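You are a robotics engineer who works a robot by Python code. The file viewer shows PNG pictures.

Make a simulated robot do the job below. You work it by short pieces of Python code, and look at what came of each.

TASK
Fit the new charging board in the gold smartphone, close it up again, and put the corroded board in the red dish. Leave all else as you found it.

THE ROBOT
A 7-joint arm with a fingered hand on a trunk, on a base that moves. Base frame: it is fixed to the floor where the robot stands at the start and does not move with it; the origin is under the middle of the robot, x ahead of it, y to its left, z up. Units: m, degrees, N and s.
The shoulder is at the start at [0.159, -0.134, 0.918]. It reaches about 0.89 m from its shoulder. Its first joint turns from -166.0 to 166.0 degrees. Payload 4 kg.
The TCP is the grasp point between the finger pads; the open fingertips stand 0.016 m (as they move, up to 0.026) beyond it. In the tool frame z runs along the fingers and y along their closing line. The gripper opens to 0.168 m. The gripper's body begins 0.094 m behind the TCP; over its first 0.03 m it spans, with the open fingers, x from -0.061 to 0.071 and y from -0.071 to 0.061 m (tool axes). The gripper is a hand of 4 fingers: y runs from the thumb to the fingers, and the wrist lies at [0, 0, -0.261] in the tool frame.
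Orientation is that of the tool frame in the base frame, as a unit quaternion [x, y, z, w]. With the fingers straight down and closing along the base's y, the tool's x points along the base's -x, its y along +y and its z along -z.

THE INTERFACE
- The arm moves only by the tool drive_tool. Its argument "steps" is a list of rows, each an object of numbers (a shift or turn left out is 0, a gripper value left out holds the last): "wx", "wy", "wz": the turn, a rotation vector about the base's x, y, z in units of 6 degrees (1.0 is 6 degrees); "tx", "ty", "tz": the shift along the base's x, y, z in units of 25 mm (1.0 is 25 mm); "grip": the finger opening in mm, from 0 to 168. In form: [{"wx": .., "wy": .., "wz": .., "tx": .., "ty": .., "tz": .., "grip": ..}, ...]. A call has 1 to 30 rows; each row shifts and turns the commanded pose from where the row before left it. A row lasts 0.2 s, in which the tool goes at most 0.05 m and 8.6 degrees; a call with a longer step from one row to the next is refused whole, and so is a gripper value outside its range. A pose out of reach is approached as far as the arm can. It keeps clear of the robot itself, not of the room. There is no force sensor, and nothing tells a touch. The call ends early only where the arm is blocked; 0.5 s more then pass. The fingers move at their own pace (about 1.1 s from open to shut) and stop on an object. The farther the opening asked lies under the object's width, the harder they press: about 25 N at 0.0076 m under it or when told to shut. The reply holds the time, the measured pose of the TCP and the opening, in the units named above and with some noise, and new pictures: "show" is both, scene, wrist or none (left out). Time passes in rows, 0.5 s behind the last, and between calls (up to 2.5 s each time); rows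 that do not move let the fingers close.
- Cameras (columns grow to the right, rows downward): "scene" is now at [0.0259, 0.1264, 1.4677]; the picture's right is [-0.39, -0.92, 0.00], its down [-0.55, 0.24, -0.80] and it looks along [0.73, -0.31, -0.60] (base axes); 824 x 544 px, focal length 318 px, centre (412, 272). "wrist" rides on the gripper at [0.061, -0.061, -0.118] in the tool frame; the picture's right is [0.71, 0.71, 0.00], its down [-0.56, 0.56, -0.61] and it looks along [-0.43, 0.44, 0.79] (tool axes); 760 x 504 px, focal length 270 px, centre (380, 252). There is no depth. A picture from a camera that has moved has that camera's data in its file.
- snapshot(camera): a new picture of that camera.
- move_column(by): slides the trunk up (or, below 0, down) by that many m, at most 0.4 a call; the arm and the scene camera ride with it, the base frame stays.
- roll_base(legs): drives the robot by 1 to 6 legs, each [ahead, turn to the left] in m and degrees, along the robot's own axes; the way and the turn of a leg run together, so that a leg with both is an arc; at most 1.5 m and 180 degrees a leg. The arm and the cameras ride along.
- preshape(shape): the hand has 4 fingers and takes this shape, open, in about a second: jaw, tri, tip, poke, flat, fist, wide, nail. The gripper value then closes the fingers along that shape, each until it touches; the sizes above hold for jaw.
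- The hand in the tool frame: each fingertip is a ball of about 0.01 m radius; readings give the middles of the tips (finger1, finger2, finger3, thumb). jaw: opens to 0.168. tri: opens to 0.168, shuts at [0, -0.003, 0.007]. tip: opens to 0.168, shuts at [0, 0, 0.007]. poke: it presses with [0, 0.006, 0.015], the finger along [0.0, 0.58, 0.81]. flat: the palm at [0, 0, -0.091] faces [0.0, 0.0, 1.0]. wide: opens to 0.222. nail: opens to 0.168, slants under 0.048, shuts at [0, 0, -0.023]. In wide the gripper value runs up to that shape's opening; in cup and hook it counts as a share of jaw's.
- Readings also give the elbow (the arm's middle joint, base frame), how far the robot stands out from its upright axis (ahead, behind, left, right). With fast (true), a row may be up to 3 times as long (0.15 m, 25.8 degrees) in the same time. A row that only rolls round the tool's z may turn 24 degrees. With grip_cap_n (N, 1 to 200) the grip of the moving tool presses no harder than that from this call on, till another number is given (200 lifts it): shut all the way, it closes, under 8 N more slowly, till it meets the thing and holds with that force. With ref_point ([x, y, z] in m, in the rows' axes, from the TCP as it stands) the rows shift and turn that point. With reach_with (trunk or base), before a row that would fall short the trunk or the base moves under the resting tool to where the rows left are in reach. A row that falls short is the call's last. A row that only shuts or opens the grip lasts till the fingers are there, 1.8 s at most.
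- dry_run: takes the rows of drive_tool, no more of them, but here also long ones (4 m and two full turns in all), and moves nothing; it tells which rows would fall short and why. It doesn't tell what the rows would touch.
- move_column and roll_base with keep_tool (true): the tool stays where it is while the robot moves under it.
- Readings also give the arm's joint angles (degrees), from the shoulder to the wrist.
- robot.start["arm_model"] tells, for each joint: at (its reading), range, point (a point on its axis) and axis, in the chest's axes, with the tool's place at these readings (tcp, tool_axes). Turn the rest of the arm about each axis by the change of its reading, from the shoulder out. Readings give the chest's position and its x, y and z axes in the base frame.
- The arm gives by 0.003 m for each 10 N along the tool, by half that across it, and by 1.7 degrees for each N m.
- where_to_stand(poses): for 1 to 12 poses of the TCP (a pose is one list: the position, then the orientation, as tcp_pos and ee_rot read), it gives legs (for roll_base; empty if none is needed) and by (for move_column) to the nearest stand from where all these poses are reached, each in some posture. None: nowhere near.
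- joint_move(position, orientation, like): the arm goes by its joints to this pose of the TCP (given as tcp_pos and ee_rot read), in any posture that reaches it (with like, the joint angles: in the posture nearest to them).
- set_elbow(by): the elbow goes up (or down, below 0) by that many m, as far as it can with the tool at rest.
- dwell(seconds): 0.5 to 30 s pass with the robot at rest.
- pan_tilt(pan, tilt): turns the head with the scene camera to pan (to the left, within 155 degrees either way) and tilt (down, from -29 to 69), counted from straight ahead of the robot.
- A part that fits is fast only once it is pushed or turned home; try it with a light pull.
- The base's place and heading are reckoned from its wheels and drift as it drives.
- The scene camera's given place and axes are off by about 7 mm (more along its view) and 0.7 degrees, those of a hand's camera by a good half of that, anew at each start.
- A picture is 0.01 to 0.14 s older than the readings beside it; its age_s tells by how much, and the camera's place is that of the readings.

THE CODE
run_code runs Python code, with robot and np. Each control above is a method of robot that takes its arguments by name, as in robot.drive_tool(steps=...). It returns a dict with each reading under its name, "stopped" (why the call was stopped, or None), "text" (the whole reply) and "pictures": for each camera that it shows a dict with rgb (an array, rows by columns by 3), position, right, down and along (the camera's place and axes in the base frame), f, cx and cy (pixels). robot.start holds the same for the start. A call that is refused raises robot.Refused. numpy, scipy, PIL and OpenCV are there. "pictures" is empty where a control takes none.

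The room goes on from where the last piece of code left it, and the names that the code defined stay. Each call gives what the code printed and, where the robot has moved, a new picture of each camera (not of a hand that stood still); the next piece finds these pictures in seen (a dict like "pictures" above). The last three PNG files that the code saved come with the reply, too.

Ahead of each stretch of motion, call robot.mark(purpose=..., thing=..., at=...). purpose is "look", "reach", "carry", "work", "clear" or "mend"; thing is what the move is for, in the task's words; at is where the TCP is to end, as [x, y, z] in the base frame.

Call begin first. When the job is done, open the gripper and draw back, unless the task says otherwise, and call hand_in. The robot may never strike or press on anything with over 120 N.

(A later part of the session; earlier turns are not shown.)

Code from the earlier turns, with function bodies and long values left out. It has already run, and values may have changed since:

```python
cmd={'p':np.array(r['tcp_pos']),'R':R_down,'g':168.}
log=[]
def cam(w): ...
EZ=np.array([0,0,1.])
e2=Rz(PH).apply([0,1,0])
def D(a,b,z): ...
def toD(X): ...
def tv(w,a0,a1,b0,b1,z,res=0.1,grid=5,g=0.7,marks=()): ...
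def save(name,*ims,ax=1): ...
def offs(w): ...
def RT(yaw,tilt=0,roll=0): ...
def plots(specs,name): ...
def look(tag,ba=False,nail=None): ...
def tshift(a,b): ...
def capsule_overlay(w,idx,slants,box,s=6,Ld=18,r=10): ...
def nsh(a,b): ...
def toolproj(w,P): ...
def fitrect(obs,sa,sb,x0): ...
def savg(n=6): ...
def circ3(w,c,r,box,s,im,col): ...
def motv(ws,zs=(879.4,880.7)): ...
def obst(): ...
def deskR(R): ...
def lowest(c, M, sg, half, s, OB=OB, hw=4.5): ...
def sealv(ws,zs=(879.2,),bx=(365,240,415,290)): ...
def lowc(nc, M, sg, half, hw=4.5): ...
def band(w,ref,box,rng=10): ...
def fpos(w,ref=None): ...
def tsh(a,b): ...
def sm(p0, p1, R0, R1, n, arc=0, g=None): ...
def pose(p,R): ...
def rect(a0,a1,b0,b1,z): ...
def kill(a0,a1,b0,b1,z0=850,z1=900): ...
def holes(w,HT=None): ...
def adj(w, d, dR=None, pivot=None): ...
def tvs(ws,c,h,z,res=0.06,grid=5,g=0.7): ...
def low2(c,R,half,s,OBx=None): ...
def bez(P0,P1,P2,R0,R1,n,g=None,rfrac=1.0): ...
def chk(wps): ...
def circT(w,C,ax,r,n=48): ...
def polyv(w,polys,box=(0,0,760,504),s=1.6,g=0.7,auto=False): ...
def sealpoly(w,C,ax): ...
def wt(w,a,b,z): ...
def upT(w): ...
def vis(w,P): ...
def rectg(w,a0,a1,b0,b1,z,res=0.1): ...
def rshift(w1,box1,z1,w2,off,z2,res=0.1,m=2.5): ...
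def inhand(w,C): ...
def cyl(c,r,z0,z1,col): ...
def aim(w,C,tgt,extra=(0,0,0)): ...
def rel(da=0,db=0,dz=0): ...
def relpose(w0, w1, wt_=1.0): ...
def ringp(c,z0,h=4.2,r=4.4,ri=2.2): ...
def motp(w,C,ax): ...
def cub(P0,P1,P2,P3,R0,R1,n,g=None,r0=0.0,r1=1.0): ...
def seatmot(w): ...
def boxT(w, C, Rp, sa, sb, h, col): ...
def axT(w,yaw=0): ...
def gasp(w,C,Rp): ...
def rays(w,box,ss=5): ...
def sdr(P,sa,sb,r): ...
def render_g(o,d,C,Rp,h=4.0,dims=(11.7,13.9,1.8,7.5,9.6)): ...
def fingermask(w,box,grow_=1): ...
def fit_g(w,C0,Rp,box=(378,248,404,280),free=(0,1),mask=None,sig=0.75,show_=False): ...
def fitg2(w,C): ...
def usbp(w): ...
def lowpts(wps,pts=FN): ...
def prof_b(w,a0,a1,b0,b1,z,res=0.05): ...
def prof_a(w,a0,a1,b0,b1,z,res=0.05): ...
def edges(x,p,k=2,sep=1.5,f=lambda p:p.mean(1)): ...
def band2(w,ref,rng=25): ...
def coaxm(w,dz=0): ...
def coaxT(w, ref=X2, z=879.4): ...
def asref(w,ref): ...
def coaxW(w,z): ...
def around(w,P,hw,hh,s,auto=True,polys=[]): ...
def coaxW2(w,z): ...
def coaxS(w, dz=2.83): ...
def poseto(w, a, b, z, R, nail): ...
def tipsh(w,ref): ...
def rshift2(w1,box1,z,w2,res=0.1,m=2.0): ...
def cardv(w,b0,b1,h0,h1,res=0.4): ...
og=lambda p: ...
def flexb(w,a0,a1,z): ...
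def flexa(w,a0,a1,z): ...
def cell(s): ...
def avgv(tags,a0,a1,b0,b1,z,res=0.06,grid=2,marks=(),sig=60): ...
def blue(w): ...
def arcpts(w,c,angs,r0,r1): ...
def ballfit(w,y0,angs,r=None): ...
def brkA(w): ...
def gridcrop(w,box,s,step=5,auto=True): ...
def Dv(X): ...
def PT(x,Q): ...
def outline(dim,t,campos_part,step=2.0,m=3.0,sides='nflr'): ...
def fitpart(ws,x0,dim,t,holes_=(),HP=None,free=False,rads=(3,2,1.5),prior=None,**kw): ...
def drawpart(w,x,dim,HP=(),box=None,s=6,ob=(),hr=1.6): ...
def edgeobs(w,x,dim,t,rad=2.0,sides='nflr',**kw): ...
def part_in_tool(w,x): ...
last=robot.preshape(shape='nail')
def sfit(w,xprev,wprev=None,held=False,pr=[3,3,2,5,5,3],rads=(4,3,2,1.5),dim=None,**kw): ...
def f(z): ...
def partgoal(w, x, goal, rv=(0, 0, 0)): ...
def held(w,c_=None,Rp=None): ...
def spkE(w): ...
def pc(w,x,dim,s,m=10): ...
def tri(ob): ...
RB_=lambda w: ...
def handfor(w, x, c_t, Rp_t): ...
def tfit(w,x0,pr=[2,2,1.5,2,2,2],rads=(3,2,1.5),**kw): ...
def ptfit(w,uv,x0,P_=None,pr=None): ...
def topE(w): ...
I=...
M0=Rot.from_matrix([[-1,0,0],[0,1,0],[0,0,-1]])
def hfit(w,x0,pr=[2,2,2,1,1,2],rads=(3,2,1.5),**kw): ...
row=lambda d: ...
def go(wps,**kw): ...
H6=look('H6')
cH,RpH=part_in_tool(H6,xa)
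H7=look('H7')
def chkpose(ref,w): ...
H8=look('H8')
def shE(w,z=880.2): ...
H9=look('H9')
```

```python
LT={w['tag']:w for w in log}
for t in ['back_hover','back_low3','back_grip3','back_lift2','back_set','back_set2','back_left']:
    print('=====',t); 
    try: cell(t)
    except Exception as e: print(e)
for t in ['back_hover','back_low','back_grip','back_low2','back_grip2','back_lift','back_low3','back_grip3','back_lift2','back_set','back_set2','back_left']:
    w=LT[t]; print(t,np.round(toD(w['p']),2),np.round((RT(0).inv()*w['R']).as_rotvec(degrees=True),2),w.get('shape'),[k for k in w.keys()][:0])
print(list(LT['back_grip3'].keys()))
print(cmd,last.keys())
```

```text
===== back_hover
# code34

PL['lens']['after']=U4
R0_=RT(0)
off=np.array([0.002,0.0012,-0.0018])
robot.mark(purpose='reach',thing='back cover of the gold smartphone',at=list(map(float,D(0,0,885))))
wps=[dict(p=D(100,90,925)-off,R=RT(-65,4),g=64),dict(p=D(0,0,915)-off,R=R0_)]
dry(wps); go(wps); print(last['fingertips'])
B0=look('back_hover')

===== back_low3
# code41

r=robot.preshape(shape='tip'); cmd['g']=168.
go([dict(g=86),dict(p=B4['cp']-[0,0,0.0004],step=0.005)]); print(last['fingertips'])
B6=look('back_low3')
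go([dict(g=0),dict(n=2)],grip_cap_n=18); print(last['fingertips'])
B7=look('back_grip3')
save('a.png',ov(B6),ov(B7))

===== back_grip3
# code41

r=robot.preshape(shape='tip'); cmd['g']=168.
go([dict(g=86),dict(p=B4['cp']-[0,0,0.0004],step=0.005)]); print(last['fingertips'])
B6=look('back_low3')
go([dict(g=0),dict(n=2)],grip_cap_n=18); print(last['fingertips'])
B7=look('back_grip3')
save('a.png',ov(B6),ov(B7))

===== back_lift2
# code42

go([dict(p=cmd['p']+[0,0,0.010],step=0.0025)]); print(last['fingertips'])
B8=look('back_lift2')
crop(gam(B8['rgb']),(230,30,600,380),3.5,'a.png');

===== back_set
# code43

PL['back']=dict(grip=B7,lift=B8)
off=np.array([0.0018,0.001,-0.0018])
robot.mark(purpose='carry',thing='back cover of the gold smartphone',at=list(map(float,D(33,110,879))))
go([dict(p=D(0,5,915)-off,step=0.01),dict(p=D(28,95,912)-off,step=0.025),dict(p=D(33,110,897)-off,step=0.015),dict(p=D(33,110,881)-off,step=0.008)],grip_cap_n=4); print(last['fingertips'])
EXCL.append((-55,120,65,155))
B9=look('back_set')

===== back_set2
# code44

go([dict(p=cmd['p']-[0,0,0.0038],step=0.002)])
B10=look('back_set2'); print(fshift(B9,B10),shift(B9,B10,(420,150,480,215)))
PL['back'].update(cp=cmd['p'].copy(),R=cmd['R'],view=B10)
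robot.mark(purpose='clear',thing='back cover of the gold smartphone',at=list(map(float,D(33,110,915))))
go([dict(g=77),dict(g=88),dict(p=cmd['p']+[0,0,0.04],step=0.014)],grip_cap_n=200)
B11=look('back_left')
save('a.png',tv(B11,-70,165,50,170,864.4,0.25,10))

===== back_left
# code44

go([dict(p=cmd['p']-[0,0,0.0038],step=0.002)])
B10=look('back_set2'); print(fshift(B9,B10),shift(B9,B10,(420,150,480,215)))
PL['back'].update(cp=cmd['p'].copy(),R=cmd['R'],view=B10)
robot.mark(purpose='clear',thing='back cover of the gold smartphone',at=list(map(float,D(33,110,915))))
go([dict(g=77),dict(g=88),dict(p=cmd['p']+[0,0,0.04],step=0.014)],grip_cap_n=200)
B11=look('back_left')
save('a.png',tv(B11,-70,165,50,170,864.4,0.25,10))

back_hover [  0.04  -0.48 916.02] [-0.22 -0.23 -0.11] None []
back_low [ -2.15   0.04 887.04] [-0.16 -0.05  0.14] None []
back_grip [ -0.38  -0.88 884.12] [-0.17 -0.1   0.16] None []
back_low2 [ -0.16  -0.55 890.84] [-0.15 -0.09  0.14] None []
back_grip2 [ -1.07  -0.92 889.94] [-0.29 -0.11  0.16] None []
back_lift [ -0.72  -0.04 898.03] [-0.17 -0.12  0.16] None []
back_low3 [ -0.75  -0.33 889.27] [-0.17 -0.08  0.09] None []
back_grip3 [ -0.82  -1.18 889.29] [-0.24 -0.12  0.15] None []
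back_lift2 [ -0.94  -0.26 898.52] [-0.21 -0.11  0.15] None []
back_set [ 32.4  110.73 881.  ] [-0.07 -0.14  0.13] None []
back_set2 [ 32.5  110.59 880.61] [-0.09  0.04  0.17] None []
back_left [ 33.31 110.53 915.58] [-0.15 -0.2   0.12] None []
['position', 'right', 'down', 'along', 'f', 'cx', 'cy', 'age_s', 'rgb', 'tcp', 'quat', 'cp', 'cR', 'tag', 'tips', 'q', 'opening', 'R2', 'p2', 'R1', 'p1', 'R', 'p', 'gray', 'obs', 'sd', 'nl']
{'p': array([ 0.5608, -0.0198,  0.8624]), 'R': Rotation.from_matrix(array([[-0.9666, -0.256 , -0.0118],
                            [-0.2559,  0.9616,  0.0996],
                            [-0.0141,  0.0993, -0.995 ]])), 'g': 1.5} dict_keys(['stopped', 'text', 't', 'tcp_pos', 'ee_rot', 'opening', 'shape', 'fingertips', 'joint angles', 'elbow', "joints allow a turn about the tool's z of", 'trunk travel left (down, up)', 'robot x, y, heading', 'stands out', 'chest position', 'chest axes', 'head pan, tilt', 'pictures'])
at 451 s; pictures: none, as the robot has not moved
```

```python
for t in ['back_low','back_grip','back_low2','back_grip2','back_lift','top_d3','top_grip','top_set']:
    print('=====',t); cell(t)
for w in log:
    if w['tag'].startswith(('back','top','spk','sheet')):
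        print(w['tag'],np.round(toD(w['p']),1),w['opening'],w.get('shape'), {k:np.round(w['R'].inv().apply(np.array(v)-np.array(w['tcp']))*1e3,1).tolist() for k,v in w['tips'].items()} if isinstance(w['tips'],dict) else w['tips'])
```

```text
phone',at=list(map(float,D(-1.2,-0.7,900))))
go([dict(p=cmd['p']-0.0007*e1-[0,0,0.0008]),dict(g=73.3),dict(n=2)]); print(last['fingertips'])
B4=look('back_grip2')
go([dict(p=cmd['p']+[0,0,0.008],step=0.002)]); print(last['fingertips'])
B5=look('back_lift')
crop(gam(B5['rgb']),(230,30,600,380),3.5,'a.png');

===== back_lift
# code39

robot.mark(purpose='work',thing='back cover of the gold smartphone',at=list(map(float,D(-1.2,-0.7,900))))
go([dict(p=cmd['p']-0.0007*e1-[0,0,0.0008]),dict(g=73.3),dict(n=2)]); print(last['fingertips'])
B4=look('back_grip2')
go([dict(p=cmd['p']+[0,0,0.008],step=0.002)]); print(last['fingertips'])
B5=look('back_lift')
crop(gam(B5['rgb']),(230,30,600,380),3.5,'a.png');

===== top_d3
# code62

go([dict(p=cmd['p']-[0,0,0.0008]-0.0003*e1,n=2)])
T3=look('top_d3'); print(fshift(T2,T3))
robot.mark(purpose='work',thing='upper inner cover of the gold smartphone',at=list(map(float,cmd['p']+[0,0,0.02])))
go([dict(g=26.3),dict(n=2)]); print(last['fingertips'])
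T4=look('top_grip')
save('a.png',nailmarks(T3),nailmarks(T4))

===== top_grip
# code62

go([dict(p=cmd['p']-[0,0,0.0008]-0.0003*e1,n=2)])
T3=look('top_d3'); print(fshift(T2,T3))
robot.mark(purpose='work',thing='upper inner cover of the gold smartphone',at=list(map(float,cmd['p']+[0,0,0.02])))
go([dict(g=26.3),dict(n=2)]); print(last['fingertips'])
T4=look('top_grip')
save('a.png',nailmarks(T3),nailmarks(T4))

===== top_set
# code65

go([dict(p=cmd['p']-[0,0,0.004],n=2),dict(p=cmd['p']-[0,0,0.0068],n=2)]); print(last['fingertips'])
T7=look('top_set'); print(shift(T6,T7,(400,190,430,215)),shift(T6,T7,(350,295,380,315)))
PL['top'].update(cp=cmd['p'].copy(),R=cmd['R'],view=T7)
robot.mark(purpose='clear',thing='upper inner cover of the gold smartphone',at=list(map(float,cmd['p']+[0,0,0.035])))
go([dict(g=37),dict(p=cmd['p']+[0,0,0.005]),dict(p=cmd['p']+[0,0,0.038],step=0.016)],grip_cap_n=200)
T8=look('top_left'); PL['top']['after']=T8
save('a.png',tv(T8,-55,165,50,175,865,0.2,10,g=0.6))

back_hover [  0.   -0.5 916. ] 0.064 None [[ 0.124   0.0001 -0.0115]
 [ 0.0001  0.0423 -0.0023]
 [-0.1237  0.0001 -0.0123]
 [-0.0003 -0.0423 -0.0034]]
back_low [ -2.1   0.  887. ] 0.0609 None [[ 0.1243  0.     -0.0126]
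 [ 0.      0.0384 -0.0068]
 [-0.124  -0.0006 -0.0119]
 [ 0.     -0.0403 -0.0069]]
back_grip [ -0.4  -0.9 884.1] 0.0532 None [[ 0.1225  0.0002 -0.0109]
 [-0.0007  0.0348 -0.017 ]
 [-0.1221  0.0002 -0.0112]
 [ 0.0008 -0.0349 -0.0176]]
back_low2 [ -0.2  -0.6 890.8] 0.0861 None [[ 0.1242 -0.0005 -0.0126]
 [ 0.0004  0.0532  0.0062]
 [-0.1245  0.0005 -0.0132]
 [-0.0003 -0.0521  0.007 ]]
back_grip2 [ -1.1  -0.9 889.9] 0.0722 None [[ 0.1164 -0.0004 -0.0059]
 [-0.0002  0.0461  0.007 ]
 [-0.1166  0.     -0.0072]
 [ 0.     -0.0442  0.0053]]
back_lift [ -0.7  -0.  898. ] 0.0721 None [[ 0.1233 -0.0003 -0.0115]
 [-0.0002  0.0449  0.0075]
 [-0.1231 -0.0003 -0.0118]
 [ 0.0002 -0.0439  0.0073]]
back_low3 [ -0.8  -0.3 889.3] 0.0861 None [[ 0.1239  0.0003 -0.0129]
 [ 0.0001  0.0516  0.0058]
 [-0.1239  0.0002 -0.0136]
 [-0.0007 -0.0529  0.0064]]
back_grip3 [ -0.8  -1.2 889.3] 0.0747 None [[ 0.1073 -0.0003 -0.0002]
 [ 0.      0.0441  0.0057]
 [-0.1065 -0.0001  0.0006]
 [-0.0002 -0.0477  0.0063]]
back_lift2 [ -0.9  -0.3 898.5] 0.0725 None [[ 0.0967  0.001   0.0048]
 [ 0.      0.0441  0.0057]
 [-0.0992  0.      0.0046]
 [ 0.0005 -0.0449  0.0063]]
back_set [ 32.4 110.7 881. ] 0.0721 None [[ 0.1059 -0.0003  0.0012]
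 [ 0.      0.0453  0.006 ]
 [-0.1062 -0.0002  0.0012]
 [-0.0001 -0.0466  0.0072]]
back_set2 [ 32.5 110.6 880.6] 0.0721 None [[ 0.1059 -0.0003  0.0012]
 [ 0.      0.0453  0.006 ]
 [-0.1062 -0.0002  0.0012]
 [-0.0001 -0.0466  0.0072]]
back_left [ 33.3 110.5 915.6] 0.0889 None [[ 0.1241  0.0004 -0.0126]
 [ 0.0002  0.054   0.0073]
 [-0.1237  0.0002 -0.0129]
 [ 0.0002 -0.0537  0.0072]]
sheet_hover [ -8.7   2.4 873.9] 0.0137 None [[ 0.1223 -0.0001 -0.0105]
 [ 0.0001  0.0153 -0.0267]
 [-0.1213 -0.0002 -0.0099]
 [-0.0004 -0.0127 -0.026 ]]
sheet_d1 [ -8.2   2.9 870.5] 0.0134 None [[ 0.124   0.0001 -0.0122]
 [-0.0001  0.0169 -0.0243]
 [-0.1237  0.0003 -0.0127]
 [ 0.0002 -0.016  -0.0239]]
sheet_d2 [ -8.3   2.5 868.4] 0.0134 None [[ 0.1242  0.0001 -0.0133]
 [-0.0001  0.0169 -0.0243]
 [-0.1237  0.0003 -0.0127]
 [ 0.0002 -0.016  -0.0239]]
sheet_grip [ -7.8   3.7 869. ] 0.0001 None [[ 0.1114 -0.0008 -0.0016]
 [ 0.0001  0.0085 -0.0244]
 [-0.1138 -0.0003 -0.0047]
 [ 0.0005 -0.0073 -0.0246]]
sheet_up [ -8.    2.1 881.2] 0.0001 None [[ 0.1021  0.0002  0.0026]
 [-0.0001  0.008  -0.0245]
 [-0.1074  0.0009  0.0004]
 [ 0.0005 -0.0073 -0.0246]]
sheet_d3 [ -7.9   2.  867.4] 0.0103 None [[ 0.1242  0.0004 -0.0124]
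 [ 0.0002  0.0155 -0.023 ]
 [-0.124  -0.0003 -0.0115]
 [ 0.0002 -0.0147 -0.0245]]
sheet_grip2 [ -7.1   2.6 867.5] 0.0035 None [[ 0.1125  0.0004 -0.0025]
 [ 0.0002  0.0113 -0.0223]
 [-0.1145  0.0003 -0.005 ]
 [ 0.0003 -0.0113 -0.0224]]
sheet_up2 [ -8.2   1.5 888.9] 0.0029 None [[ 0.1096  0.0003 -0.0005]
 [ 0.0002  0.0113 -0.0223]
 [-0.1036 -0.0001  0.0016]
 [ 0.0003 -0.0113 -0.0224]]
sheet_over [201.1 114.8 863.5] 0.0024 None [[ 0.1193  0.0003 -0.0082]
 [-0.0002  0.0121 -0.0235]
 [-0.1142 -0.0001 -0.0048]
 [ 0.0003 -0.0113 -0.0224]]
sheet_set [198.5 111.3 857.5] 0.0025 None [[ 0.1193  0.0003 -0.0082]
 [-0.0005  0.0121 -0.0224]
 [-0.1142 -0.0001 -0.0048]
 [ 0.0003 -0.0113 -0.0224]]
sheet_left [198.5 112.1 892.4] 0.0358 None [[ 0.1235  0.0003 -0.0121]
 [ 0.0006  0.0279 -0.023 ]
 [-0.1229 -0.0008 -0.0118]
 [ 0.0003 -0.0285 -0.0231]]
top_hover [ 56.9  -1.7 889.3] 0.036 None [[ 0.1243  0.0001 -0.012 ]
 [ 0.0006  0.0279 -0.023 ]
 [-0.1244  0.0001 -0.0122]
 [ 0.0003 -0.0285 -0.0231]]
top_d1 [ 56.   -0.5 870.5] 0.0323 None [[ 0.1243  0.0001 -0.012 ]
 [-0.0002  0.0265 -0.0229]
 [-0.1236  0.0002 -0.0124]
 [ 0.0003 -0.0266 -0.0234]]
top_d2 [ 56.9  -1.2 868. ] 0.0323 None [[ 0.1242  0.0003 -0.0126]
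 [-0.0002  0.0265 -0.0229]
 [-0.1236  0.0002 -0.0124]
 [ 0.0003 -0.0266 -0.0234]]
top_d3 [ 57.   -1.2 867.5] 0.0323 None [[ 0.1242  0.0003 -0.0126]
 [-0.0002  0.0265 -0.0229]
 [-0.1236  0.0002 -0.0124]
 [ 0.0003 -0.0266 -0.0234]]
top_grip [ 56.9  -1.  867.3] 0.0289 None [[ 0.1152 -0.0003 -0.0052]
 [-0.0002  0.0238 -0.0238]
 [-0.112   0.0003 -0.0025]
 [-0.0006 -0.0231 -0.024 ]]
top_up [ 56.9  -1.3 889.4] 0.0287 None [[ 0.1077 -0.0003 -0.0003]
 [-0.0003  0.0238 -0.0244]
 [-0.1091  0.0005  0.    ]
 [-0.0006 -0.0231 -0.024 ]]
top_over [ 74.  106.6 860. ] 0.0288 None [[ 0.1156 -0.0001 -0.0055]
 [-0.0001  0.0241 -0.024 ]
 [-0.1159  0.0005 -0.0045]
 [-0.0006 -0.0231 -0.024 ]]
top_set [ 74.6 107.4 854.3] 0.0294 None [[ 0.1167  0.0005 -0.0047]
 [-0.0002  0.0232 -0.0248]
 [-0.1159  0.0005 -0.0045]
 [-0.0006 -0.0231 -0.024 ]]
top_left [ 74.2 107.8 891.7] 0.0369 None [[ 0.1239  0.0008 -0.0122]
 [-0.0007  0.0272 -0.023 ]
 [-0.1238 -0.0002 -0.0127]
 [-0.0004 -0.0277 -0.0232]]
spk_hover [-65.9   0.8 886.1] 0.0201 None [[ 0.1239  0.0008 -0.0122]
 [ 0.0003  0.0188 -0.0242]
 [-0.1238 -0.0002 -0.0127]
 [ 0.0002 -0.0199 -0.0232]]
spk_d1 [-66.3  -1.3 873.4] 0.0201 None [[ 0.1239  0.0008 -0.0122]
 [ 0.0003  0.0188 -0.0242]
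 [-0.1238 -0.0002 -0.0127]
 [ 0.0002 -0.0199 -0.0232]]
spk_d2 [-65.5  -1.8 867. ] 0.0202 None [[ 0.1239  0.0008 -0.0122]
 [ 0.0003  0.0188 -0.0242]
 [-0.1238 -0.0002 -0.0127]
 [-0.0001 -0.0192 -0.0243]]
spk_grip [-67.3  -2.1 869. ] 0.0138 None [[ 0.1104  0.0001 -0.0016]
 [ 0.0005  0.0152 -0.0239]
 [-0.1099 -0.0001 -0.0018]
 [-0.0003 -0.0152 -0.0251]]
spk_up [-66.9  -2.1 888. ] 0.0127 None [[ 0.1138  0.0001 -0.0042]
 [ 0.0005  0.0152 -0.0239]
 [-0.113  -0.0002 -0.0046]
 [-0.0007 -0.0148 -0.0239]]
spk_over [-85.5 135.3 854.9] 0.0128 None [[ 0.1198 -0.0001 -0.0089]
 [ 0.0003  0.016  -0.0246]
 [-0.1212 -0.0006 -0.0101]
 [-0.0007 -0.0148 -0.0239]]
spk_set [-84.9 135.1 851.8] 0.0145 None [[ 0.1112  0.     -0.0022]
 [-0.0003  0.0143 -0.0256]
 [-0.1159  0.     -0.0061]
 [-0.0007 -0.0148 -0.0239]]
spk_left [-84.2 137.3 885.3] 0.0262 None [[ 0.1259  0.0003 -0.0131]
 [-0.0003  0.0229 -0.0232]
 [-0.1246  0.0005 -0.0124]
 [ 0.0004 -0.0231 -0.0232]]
at 451 s; pictures: none, as the robot has not moved
```

```python
for w in log:
    if w['tag'] in ['F0','F1','F2','F3','F4','F5','F6','X1','X2','X3','X4','Fx0','Fx1','Fx2','Fx3','Fx4','Fx5','Fx6','C1','C2','C3','C4','C5','C6','N1','N2','N3','N4','B1','B2','B3','B4']:
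        print(w['tag'],np.round(toD(w['p']),1),np.round((RT(0).inv()*w['R']).as_rotvec(degrees=True),1),w['opening'],np.round(np.array(w['tips'])[[1,3]]*1e3,1).tolist())
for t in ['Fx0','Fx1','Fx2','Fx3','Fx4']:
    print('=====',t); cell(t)
```

```text
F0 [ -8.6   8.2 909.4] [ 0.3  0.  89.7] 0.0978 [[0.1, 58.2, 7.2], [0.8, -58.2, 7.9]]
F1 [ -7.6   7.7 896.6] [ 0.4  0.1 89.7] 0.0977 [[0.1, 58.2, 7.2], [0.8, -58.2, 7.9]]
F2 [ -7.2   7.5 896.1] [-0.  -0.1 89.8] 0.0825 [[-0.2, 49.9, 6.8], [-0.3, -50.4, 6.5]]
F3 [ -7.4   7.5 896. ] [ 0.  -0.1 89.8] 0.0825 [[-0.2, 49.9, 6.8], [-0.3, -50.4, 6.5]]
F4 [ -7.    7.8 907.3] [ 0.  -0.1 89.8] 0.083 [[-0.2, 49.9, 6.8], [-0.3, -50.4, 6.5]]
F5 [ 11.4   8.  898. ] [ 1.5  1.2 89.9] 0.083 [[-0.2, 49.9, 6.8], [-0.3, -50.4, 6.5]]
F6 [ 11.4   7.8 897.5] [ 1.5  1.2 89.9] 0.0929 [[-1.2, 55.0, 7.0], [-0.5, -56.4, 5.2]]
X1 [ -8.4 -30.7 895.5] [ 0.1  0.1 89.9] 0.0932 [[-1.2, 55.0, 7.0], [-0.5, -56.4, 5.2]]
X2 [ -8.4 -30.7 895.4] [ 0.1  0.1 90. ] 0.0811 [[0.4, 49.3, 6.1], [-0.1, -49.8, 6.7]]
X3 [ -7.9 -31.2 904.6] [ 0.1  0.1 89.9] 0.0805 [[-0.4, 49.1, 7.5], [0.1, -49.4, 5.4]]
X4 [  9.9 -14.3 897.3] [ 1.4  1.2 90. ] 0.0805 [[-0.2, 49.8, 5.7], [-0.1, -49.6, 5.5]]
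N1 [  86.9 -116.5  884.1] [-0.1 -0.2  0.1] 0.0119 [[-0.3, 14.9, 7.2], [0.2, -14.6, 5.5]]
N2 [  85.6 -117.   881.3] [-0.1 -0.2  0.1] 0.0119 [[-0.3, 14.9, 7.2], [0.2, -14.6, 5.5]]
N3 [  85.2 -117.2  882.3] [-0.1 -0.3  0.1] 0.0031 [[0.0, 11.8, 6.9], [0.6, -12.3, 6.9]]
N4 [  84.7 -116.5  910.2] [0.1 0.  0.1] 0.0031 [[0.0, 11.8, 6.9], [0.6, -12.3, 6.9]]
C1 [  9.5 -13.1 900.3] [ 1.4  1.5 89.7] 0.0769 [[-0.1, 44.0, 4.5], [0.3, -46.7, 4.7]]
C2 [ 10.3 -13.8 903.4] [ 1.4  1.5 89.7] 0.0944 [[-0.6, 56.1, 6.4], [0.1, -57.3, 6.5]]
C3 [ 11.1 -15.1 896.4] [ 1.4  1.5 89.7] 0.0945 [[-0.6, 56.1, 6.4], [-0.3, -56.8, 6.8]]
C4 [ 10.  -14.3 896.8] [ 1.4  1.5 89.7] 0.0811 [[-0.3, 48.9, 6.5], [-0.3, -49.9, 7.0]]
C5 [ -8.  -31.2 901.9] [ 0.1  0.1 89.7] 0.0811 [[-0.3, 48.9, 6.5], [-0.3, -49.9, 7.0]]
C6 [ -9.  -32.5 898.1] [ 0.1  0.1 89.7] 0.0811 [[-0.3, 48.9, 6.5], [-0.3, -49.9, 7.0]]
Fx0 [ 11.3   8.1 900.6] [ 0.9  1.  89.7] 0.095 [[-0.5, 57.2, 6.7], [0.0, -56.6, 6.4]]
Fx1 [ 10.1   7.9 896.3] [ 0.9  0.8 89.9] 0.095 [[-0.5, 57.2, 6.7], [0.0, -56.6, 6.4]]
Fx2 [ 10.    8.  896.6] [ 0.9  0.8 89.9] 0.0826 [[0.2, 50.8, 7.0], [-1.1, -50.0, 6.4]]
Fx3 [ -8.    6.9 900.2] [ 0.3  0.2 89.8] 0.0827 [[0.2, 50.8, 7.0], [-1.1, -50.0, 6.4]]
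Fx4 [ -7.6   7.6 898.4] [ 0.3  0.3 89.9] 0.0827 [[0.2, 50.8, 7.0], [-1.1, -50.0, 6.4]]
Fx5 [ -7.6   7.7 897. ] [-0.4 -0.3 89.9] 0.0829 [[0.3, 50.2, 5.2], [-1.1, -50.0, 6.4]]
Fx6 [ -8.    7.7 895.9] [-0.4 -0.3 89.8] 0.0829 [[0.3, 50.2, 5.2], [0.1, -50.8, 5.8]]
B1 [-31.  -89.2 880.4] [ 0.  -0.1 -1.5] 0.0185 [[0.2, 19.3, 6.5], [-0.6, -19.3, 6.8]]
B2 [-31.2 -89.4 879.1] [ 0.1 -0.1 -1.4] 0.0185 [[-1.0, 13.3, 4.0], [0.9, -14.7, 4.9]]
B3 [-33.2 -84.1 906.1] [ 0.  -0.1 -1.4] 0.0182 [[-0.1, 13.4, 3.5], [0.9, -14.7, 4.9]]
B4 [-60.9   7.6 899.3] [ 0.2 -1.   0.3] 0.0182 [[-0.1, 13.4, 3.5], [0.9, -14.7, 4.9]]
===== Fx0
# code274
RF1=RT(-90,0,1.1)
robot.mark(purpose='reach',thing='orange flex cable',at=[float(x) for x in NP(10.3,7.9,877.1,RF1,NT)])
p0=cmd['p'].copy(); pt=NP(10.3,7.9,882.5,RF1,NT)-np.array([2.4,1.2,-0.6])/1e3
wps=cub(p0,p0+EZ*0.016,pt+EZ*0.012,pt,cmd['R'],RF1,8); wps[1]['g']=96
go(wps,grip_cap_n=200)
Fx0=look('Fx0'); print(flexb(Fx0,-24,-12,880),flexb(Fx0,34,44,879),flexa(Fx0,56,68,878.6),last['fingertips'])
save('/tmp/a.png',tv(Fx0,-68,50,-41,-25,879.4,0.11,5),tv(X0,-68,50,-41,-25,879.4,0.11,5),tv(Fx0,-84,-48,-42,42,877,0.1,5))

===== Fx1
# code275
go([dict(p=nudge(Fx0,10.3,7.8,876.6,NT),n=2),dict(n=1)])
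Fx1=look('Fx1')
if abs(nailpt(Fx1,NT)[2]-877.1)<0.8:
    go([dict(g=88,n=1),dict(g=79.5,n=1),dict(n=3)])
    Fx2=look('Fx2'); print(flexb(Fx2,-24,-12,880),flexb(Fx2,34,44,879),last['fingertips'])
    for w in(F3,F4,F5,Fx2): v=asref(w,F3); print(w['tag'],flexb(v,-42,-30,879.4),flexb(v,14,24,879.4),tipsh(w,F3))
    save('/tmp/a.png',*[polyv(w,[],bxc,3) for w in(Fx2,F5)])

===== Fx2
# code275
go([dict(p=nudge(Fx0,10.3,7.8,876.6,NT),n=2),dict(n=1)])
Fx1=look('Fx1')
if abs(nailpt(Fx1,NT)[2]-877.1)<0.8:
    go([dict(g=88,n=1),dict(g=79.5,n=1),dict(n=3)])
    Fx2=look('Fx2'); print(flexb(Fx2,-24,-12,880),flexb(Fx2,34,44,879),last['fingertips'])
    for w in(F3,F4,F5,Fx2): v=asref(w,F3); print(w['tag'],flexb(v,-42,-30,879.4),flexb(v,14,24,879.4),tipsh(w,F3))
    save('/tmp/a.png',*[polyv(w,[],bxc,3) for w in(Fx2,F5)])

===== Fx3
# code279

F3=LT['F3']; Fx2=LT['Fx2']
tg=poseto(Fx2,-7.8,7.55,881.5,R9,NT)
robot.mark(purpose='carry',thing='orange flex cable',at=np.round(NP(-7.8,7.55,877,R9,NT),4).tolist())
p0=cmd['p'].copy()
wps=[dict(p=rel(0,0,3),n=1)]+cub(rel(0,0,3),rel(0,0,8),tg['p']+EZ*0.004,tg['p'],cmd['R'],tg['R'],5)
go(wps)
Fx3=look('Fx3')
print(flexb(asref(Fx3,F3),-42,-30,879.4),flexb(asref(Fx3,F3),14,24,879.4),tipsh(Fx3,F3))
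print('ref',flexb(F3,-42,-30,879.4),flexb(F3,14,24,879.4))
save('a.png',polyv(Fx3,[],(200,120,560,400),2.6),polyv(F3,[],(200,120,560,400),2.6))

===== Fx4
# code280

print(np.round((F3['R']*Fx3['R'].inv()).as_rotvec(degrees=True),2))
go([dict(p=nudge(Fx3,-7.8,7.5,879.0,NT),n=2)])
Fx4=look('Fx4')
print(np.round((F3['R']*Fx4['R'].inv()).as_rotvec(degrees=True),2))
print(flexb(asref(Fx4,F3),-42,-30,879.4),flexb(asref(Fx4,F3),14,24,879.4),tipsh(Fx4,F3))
at 451 s; pictures: none, as the robot has not moved
```

```python
H9=LT['H9']
print(np.round(offs(H9)*1e3,2),shE(H9))
robot.mark(purpose='work',thing='coil sheet of the gold smartphone',at=np.round(H9['p']+EZ*0.001,4).tolist())
go([dict(p=rel(0,0,5.6),n=3)])
H10=look('H10'); print(shE(H10),last['opening'])
save('a.png',tv(H10,-85,82,-42,42,880.4,0.1,10),tv(H9,-85,82,-42,42,880.4,0.1,10),ax=0)
```

```text
[-0.48  1.29  3.82] {'near': [-52.2, -52.3, -52.35], 'far': 35.2, 'left': [34.85, 34.8, 34.55], 'tab': [-15.7, 8.9]}
t 451.6 stopped None tcp [0.5601, -0.0181, 0.8667] err mm [-0.7  1.7 -1.3] rot err [ 0.08  0.08 -0.13] open 0.0039 tips [0.0, 0.0115, -0.0238] [-0.0003, -0.0118, -0.0238] q [20.8, -20.8, 11.7, 110.4, -11.1, 58.3, -95.3]
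H10 n 14 22 sd [0.06 0.07 0.23] nail [ -7.24   2.39 878.69] p-cmd [-0.53  1.26 -1.07] R-cmd [ 0.09  0.18 -0.2 ]
{'near': [-52.15, -52.3, -52.35], 'far': 35.4, 'left': [35.05, 34.95, 34.8], 'tab': [-15.5, 7.6]} 0.0039
at 452 s; pictures: scene, wrist
```

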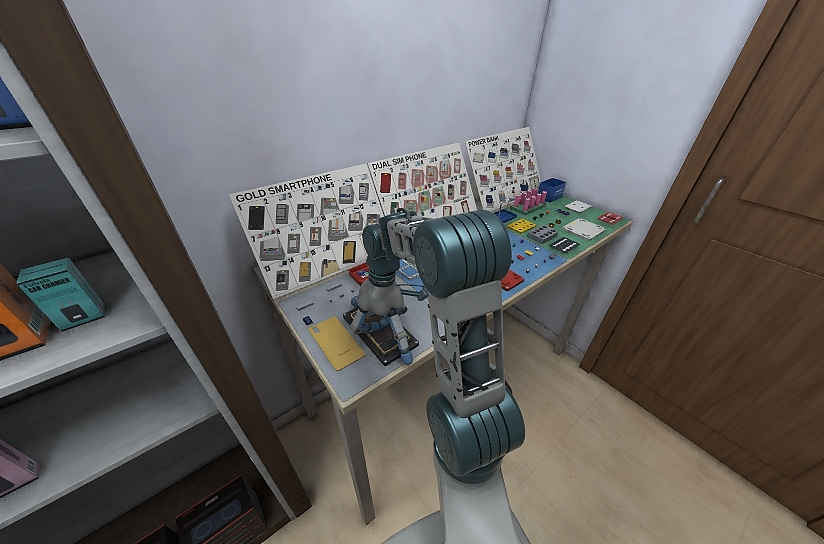

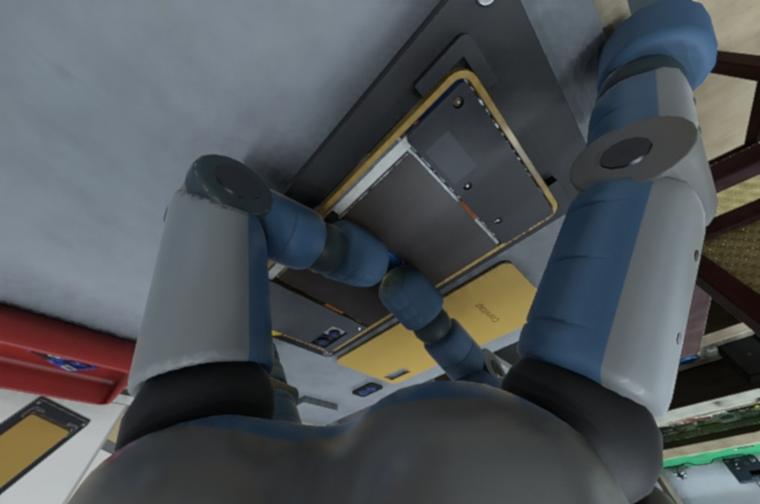

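```python
go([dict(p=rel(0,0,1.3),n=2)])
H11=look('H11'); print(shE(H11),last['opening'])
save('/tmp/a.png',tv(H11,-85,82,-42,42,880.4,0.12,10),tv(H9,-85,82,-42,42,880.4,0.12,10))
```

```text
t 452.0 stopped None tcp [0.5601, -0.018, 0.867] err mm [-0.7  1.8 -2.3] rot err [ 0.08  0.08 -0.13] open 0.0035 tips [-0.0003, 0.0115, -0.0228] [-0.0003, -0.0118, -0.0238] q [20.8, -20.8, 11.6, 110.4, -11.1, 58.2, -95.3]
H11 n 15 23 sd [0.05 0.06 0.18] nail [ -7.32   2.45 879.04] p-cmd [-0.61  1.31 -2.01] R-cmd [ 0.11  0.13 -0.2 ]
{'near': [-52.25, -52.35, -52.4], 'far': 35.1, 'left': [34.95, 34.95, 34.7], 'tab': [-15.4, 8.55]} 0.0035
at 452 s; pictures: scene, wrist, a.png
```

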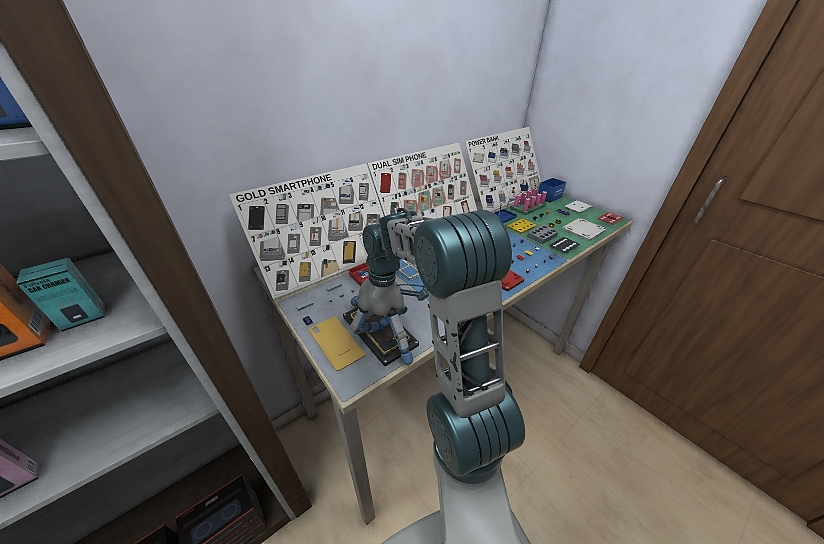

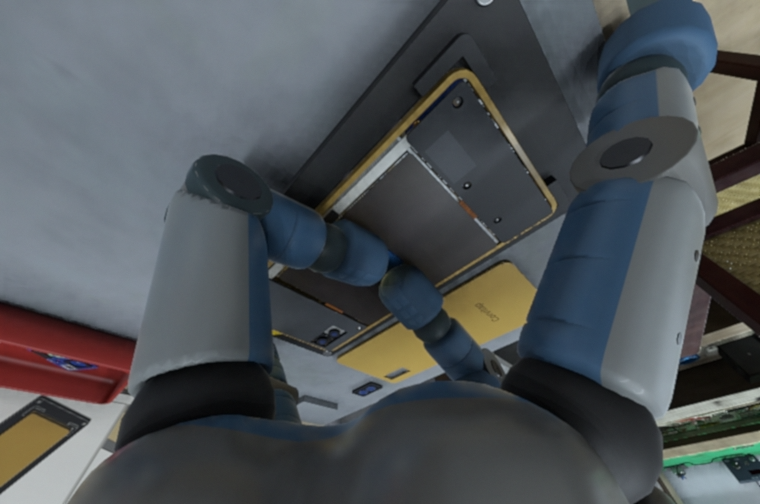

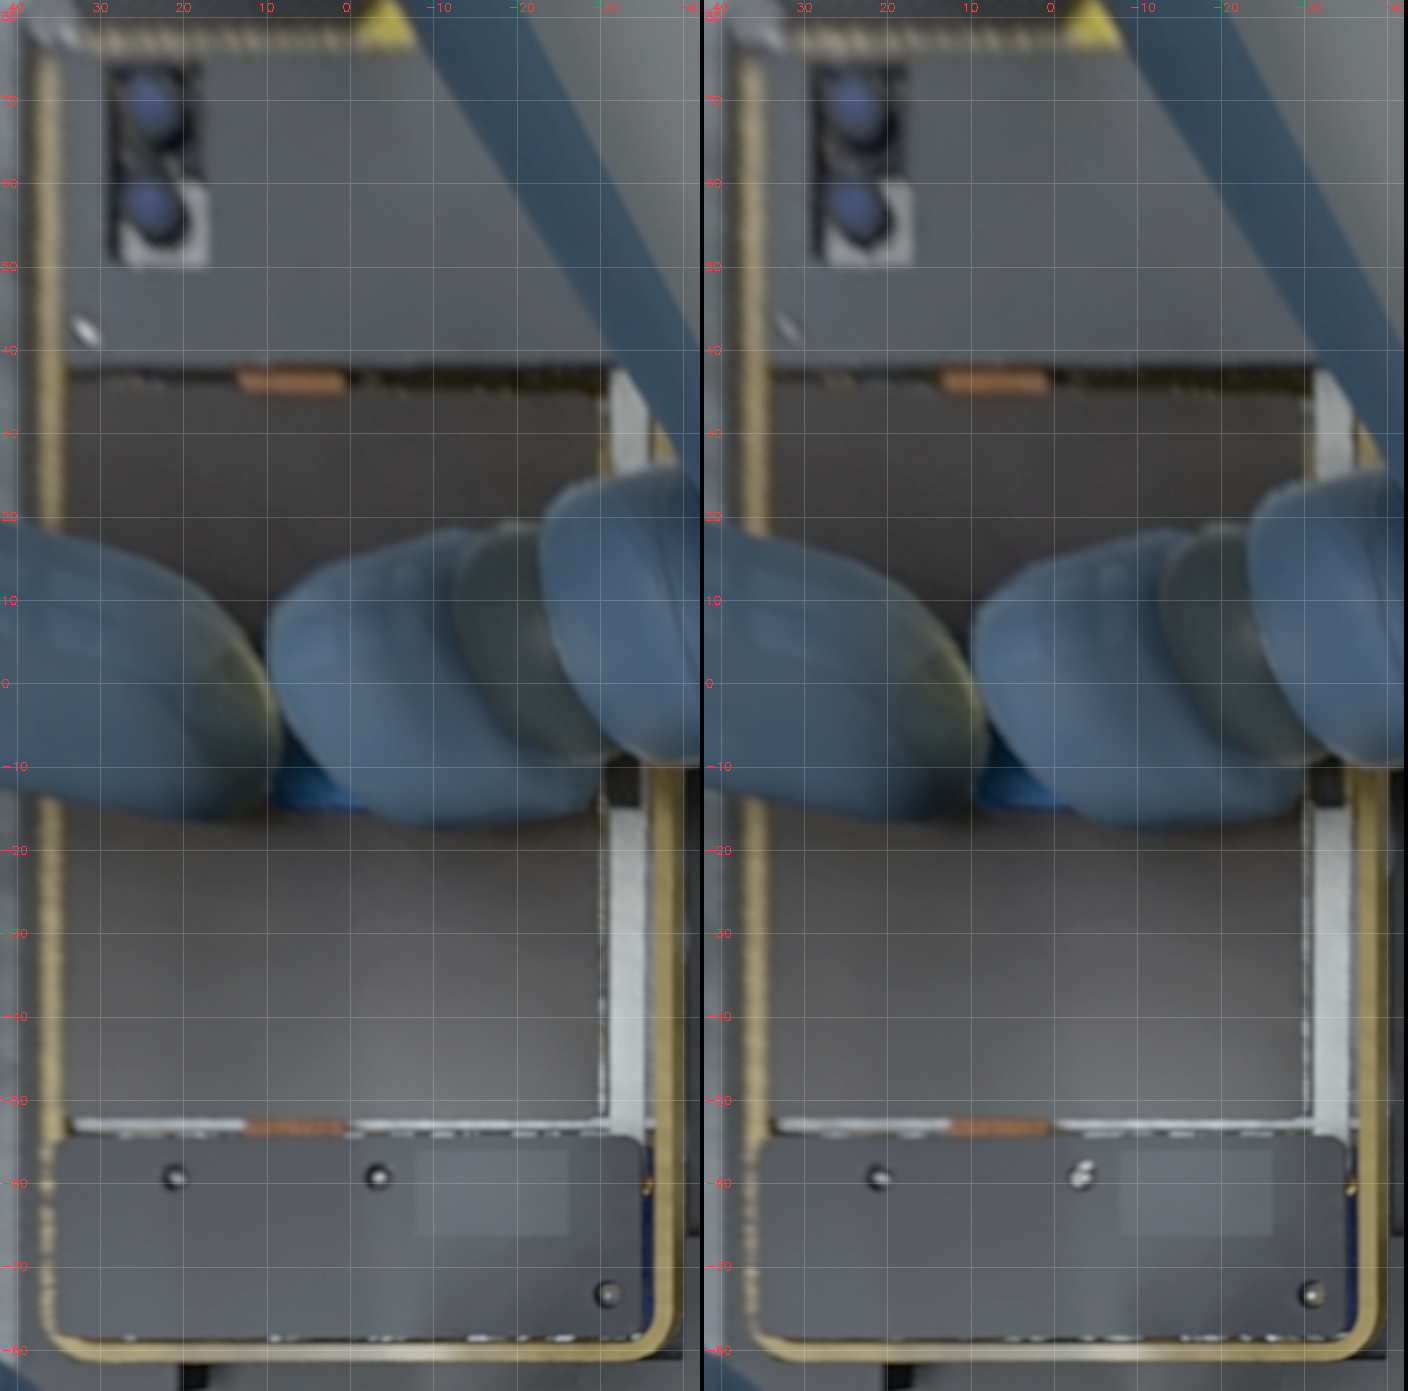

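```python
off=offs(H11)*np.array([1,1,0])+np.array([0,0,-0.0005])
robot.mark(purpose='clear',thing='coil sheet of the gold smartphone',at=np.round(H11['p']+EZ*0.012,4).tolist())
pt=D(32.5,104.5,915)-off
p1=rel(0,0,8)
w1=[dict(g=13,n=1),dict(p=p1,n=1)]
w2=cub(p1,p1+EZ*0.03,pt-0.03*e2+EZ*0.002,pt,cmd['R'],RT(0),8,r0=0.1)
print(chk(w1+w2))
go(w1,grip_cap_n=200)
robot.mark(purpose='reach',thing='gold back cover of the smartphone',at=np.round(D(32.5,104.5,881.4),4).tolist())
go(w2)
r=robot.preshape(shape='tip'); cmd['g']=168.; last.update(r)
K0=look('K0'); print(shE(K0))
save('/tmp/a.png',tv(K0,-95,165,-50,160,864.4,0.22,10))
```

```text
10 max step 22.0 0.8 every row is in reach
None
t 453.5 stopped None tcp [0.5595, -0.0192, 0.8749] err mm [-1.3  0.6 -2.4] rot err [ 0.08  0.09 -0.26] open 0.0128 tips [-0.0001, 0.0157, -0.0225] [-0.0002, -0.0166, -0.0231] q [20.8, -20.6, 10.9, 109.7, -11.6, 59.7, -94.8]
t 455.6 stopped None tcp [0.573, 0.0908, 0.914] err mm [-0.4  2.9 -1.5] rot err [-0.13  0.1   0.26] open 0.0119 tips [-0.0001, 0.0157, -0.0225] [-0.0001, -0.0166, -0.0229] q [7.5, -25.3, 11.3, 100.4, 0.0, 68.4, -87.2]
K0 n 34 35 sd [0.08 0.08 0.18] nail [ 32.64 105.59 895.46] p-cmd [-0.7   2.43 -0.94] R-cmd [-0.09  0.15  0.2 ]
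{'near': [-49.0, -49.0, -49.0], 'far': 35.55, 'left': [35.5, 35.4, 35.5], 'tab': [-12.5, 11.0]}
at 457 s; pictures: scene, wrist, a.png
```

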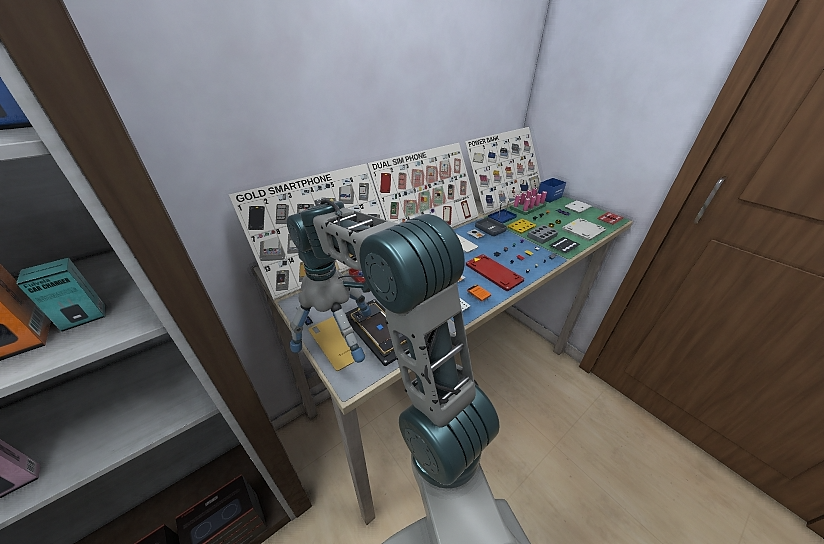

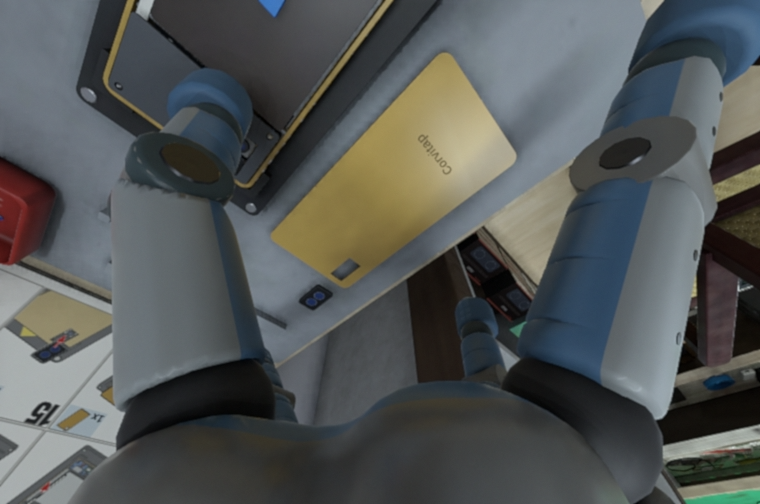

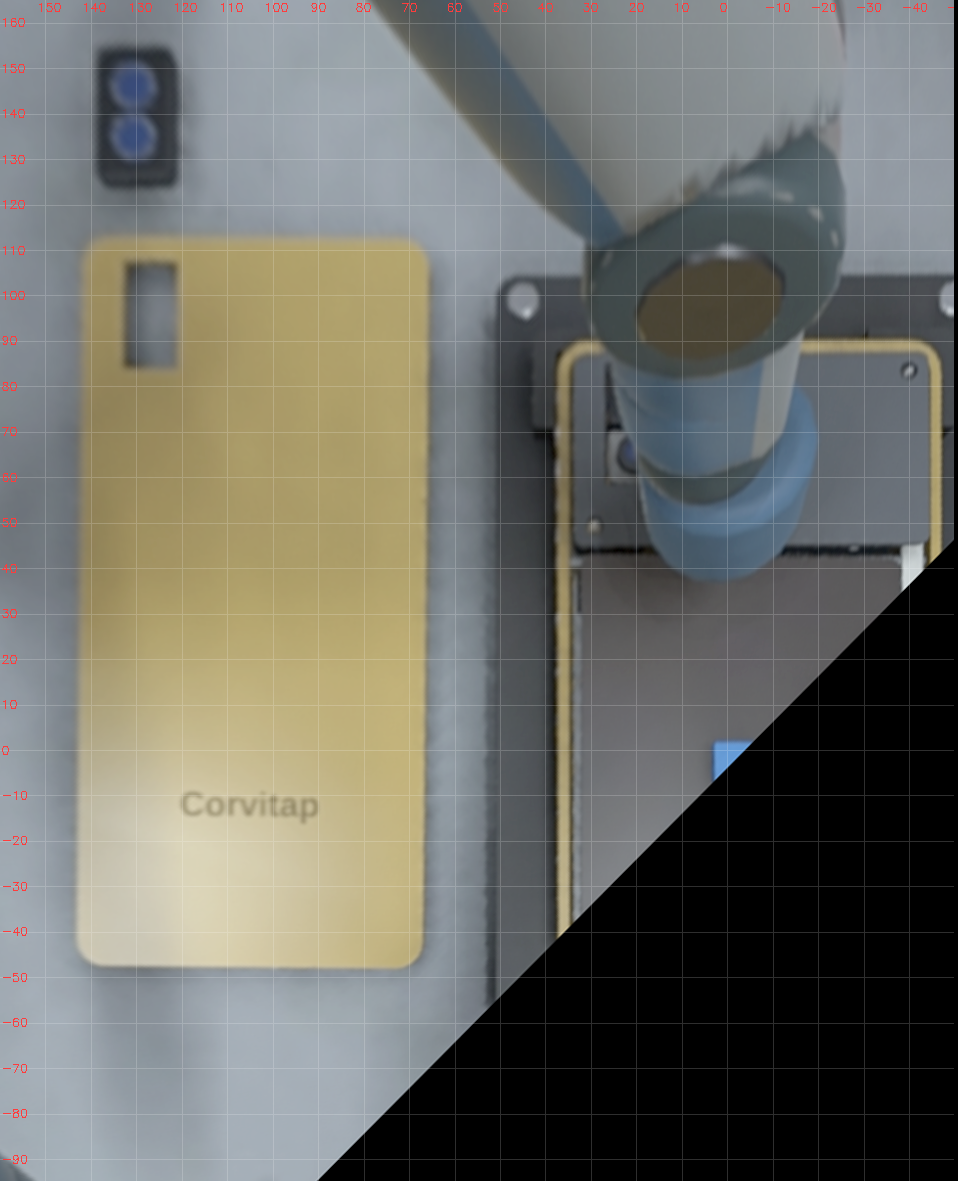

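```python
print(M0.as_matrix() if hasattr(M0,'as_matrix') else M0)
```

```text
[[-1.  0.  0.]
 [ 0.  1.  0.]
 [ 0.  0. -1.]]
at 457 s; pictures: none, as the robot has not moved
```

```python
LT={w['tag']:w for w in log}
dimB=np.array([-80.5,80.5,-38.3,38.3])
xb0=np.array([32.6,104.5,864.2,0,0,-0.6])
xb,dB,ob=fitpart([K0],xb0,dimB,0.0,sign=0,feat=RB_,step=4,m=8,prior=(xb0,[5,5,3,2,2,3]))
save('/tmp/a.png',drawpart(K0,xb,dimB,s=4,ob=ob))
```

```text
fit [ 32.68 104.21 864.71   0.22   0.63  -0.44] sd [0.06 0.05 0.16 0.19 0.14 0.05] n 106 {'n': 16, 'f': 16, 'r': 37, 'l': 37} res 0.1
at 457 s; pictures: a.png
```

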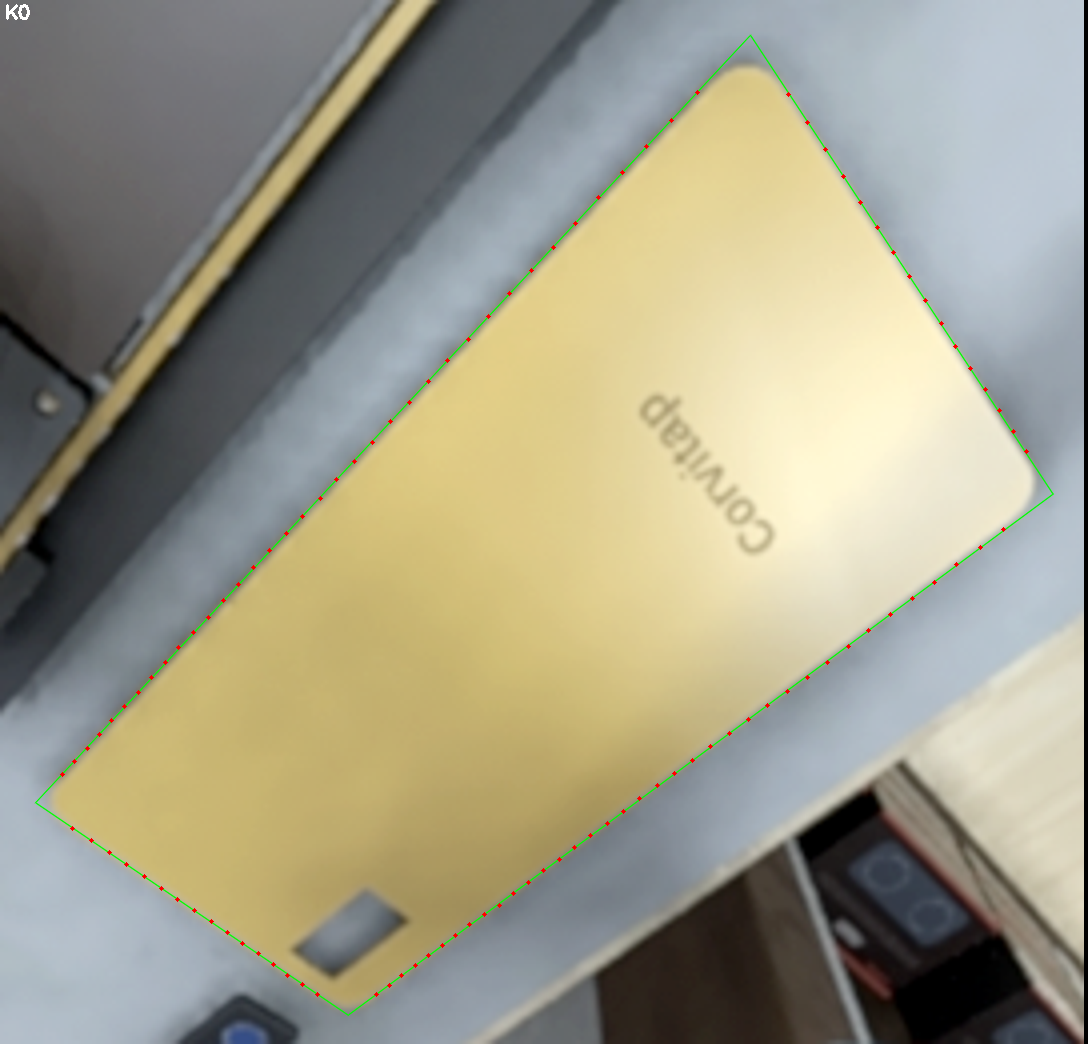

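```python
xs0=np.array([-1.2,-0.7,883.4,0,0,0])
for t in ['lens_hover_b','lens_hover2','lens_up2','back_hover','back_low','back_low3']:
    w=LT[t]; print(t,np.round(toD(np.array(cam(w)['position'])),0))
    try: fitpart([w],xs0,dimB,0.0,sign=0,feat=RB_,step=4,m=8,prior=(xs0,[5,5,3,2,2,3]))
    except Exception as e: print(e)
save('/tmp/a.png',tv(LT['back_hover'],-90,90,-48,48,883.4,0.15,10),tv(LT['back_low3'],-90,90,-48,48,883.4,0.15,10),tv(LT['lens_hover2'],-90,90,-48,48,883.4,0.15,10))
```

```text
lens_hover_b [   1.  -33. 1025.]
fit [ -1.71  -0.6  885.15  -0.15  -0.68  -0.14] sd [0.67 0.08 0.7  1.23 0.15 0.07] n 62 {'n': 0, 'f': 5, 'r': 20, 'l': 37} res 0.03
lens_hover2 [   1.   85. 1010.]
fit [ -0.99   0.63 884.3   -0.46  -0.4    0.13] sd [0.16 0.07 0.06 0.16 0.17 0.11] n 62 {'n': 13, 'f': 15, 'r': 17, 'l': 17} res 0.09
lens_up2 [   2.   82. 1019.]
fit [ -0.7   -0.07 884.62  -0.42  -0.1    0.14] sd [0.12 0.05 0.07 0.1  0.12 0.08] n 55 {'n': 12, 'f': 10, 'r': 16, 'l': 17} res 0.04
back_hover [ -59.  -61. 1030.]
fit [ -1.16  -1.65 884.93   2.38  -0.54  -0.15] sd [0.07 0.07 0.17 0.28 0.19 0.09] n 89 {'n': 16, 'f': 10, 'r': 26, 'l': 37} res 0.15
back_low [ -61.  -61. 1001.]
fit [ -0.95  -0.96 884.66   0.6    0.24   0.44] sd [0.06 0.07 0.12 0.17 0.12 0.1 ] n 69 {'n': 16, 'f': 14, 'r': 6, 'l': 33} res 0.1
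back_low3 [ -60.  -61. 1003.]
fit [ -0.82  -1.52 885.28   0.86   0.72   0.84] sd [0.06 0.06 0.12 0.17 0.11 0.08] n 90 {'n': 16, 'f': 14, 'r': 23, 'l': 37} res 0.13
at 457 s; pictures: a.png
```

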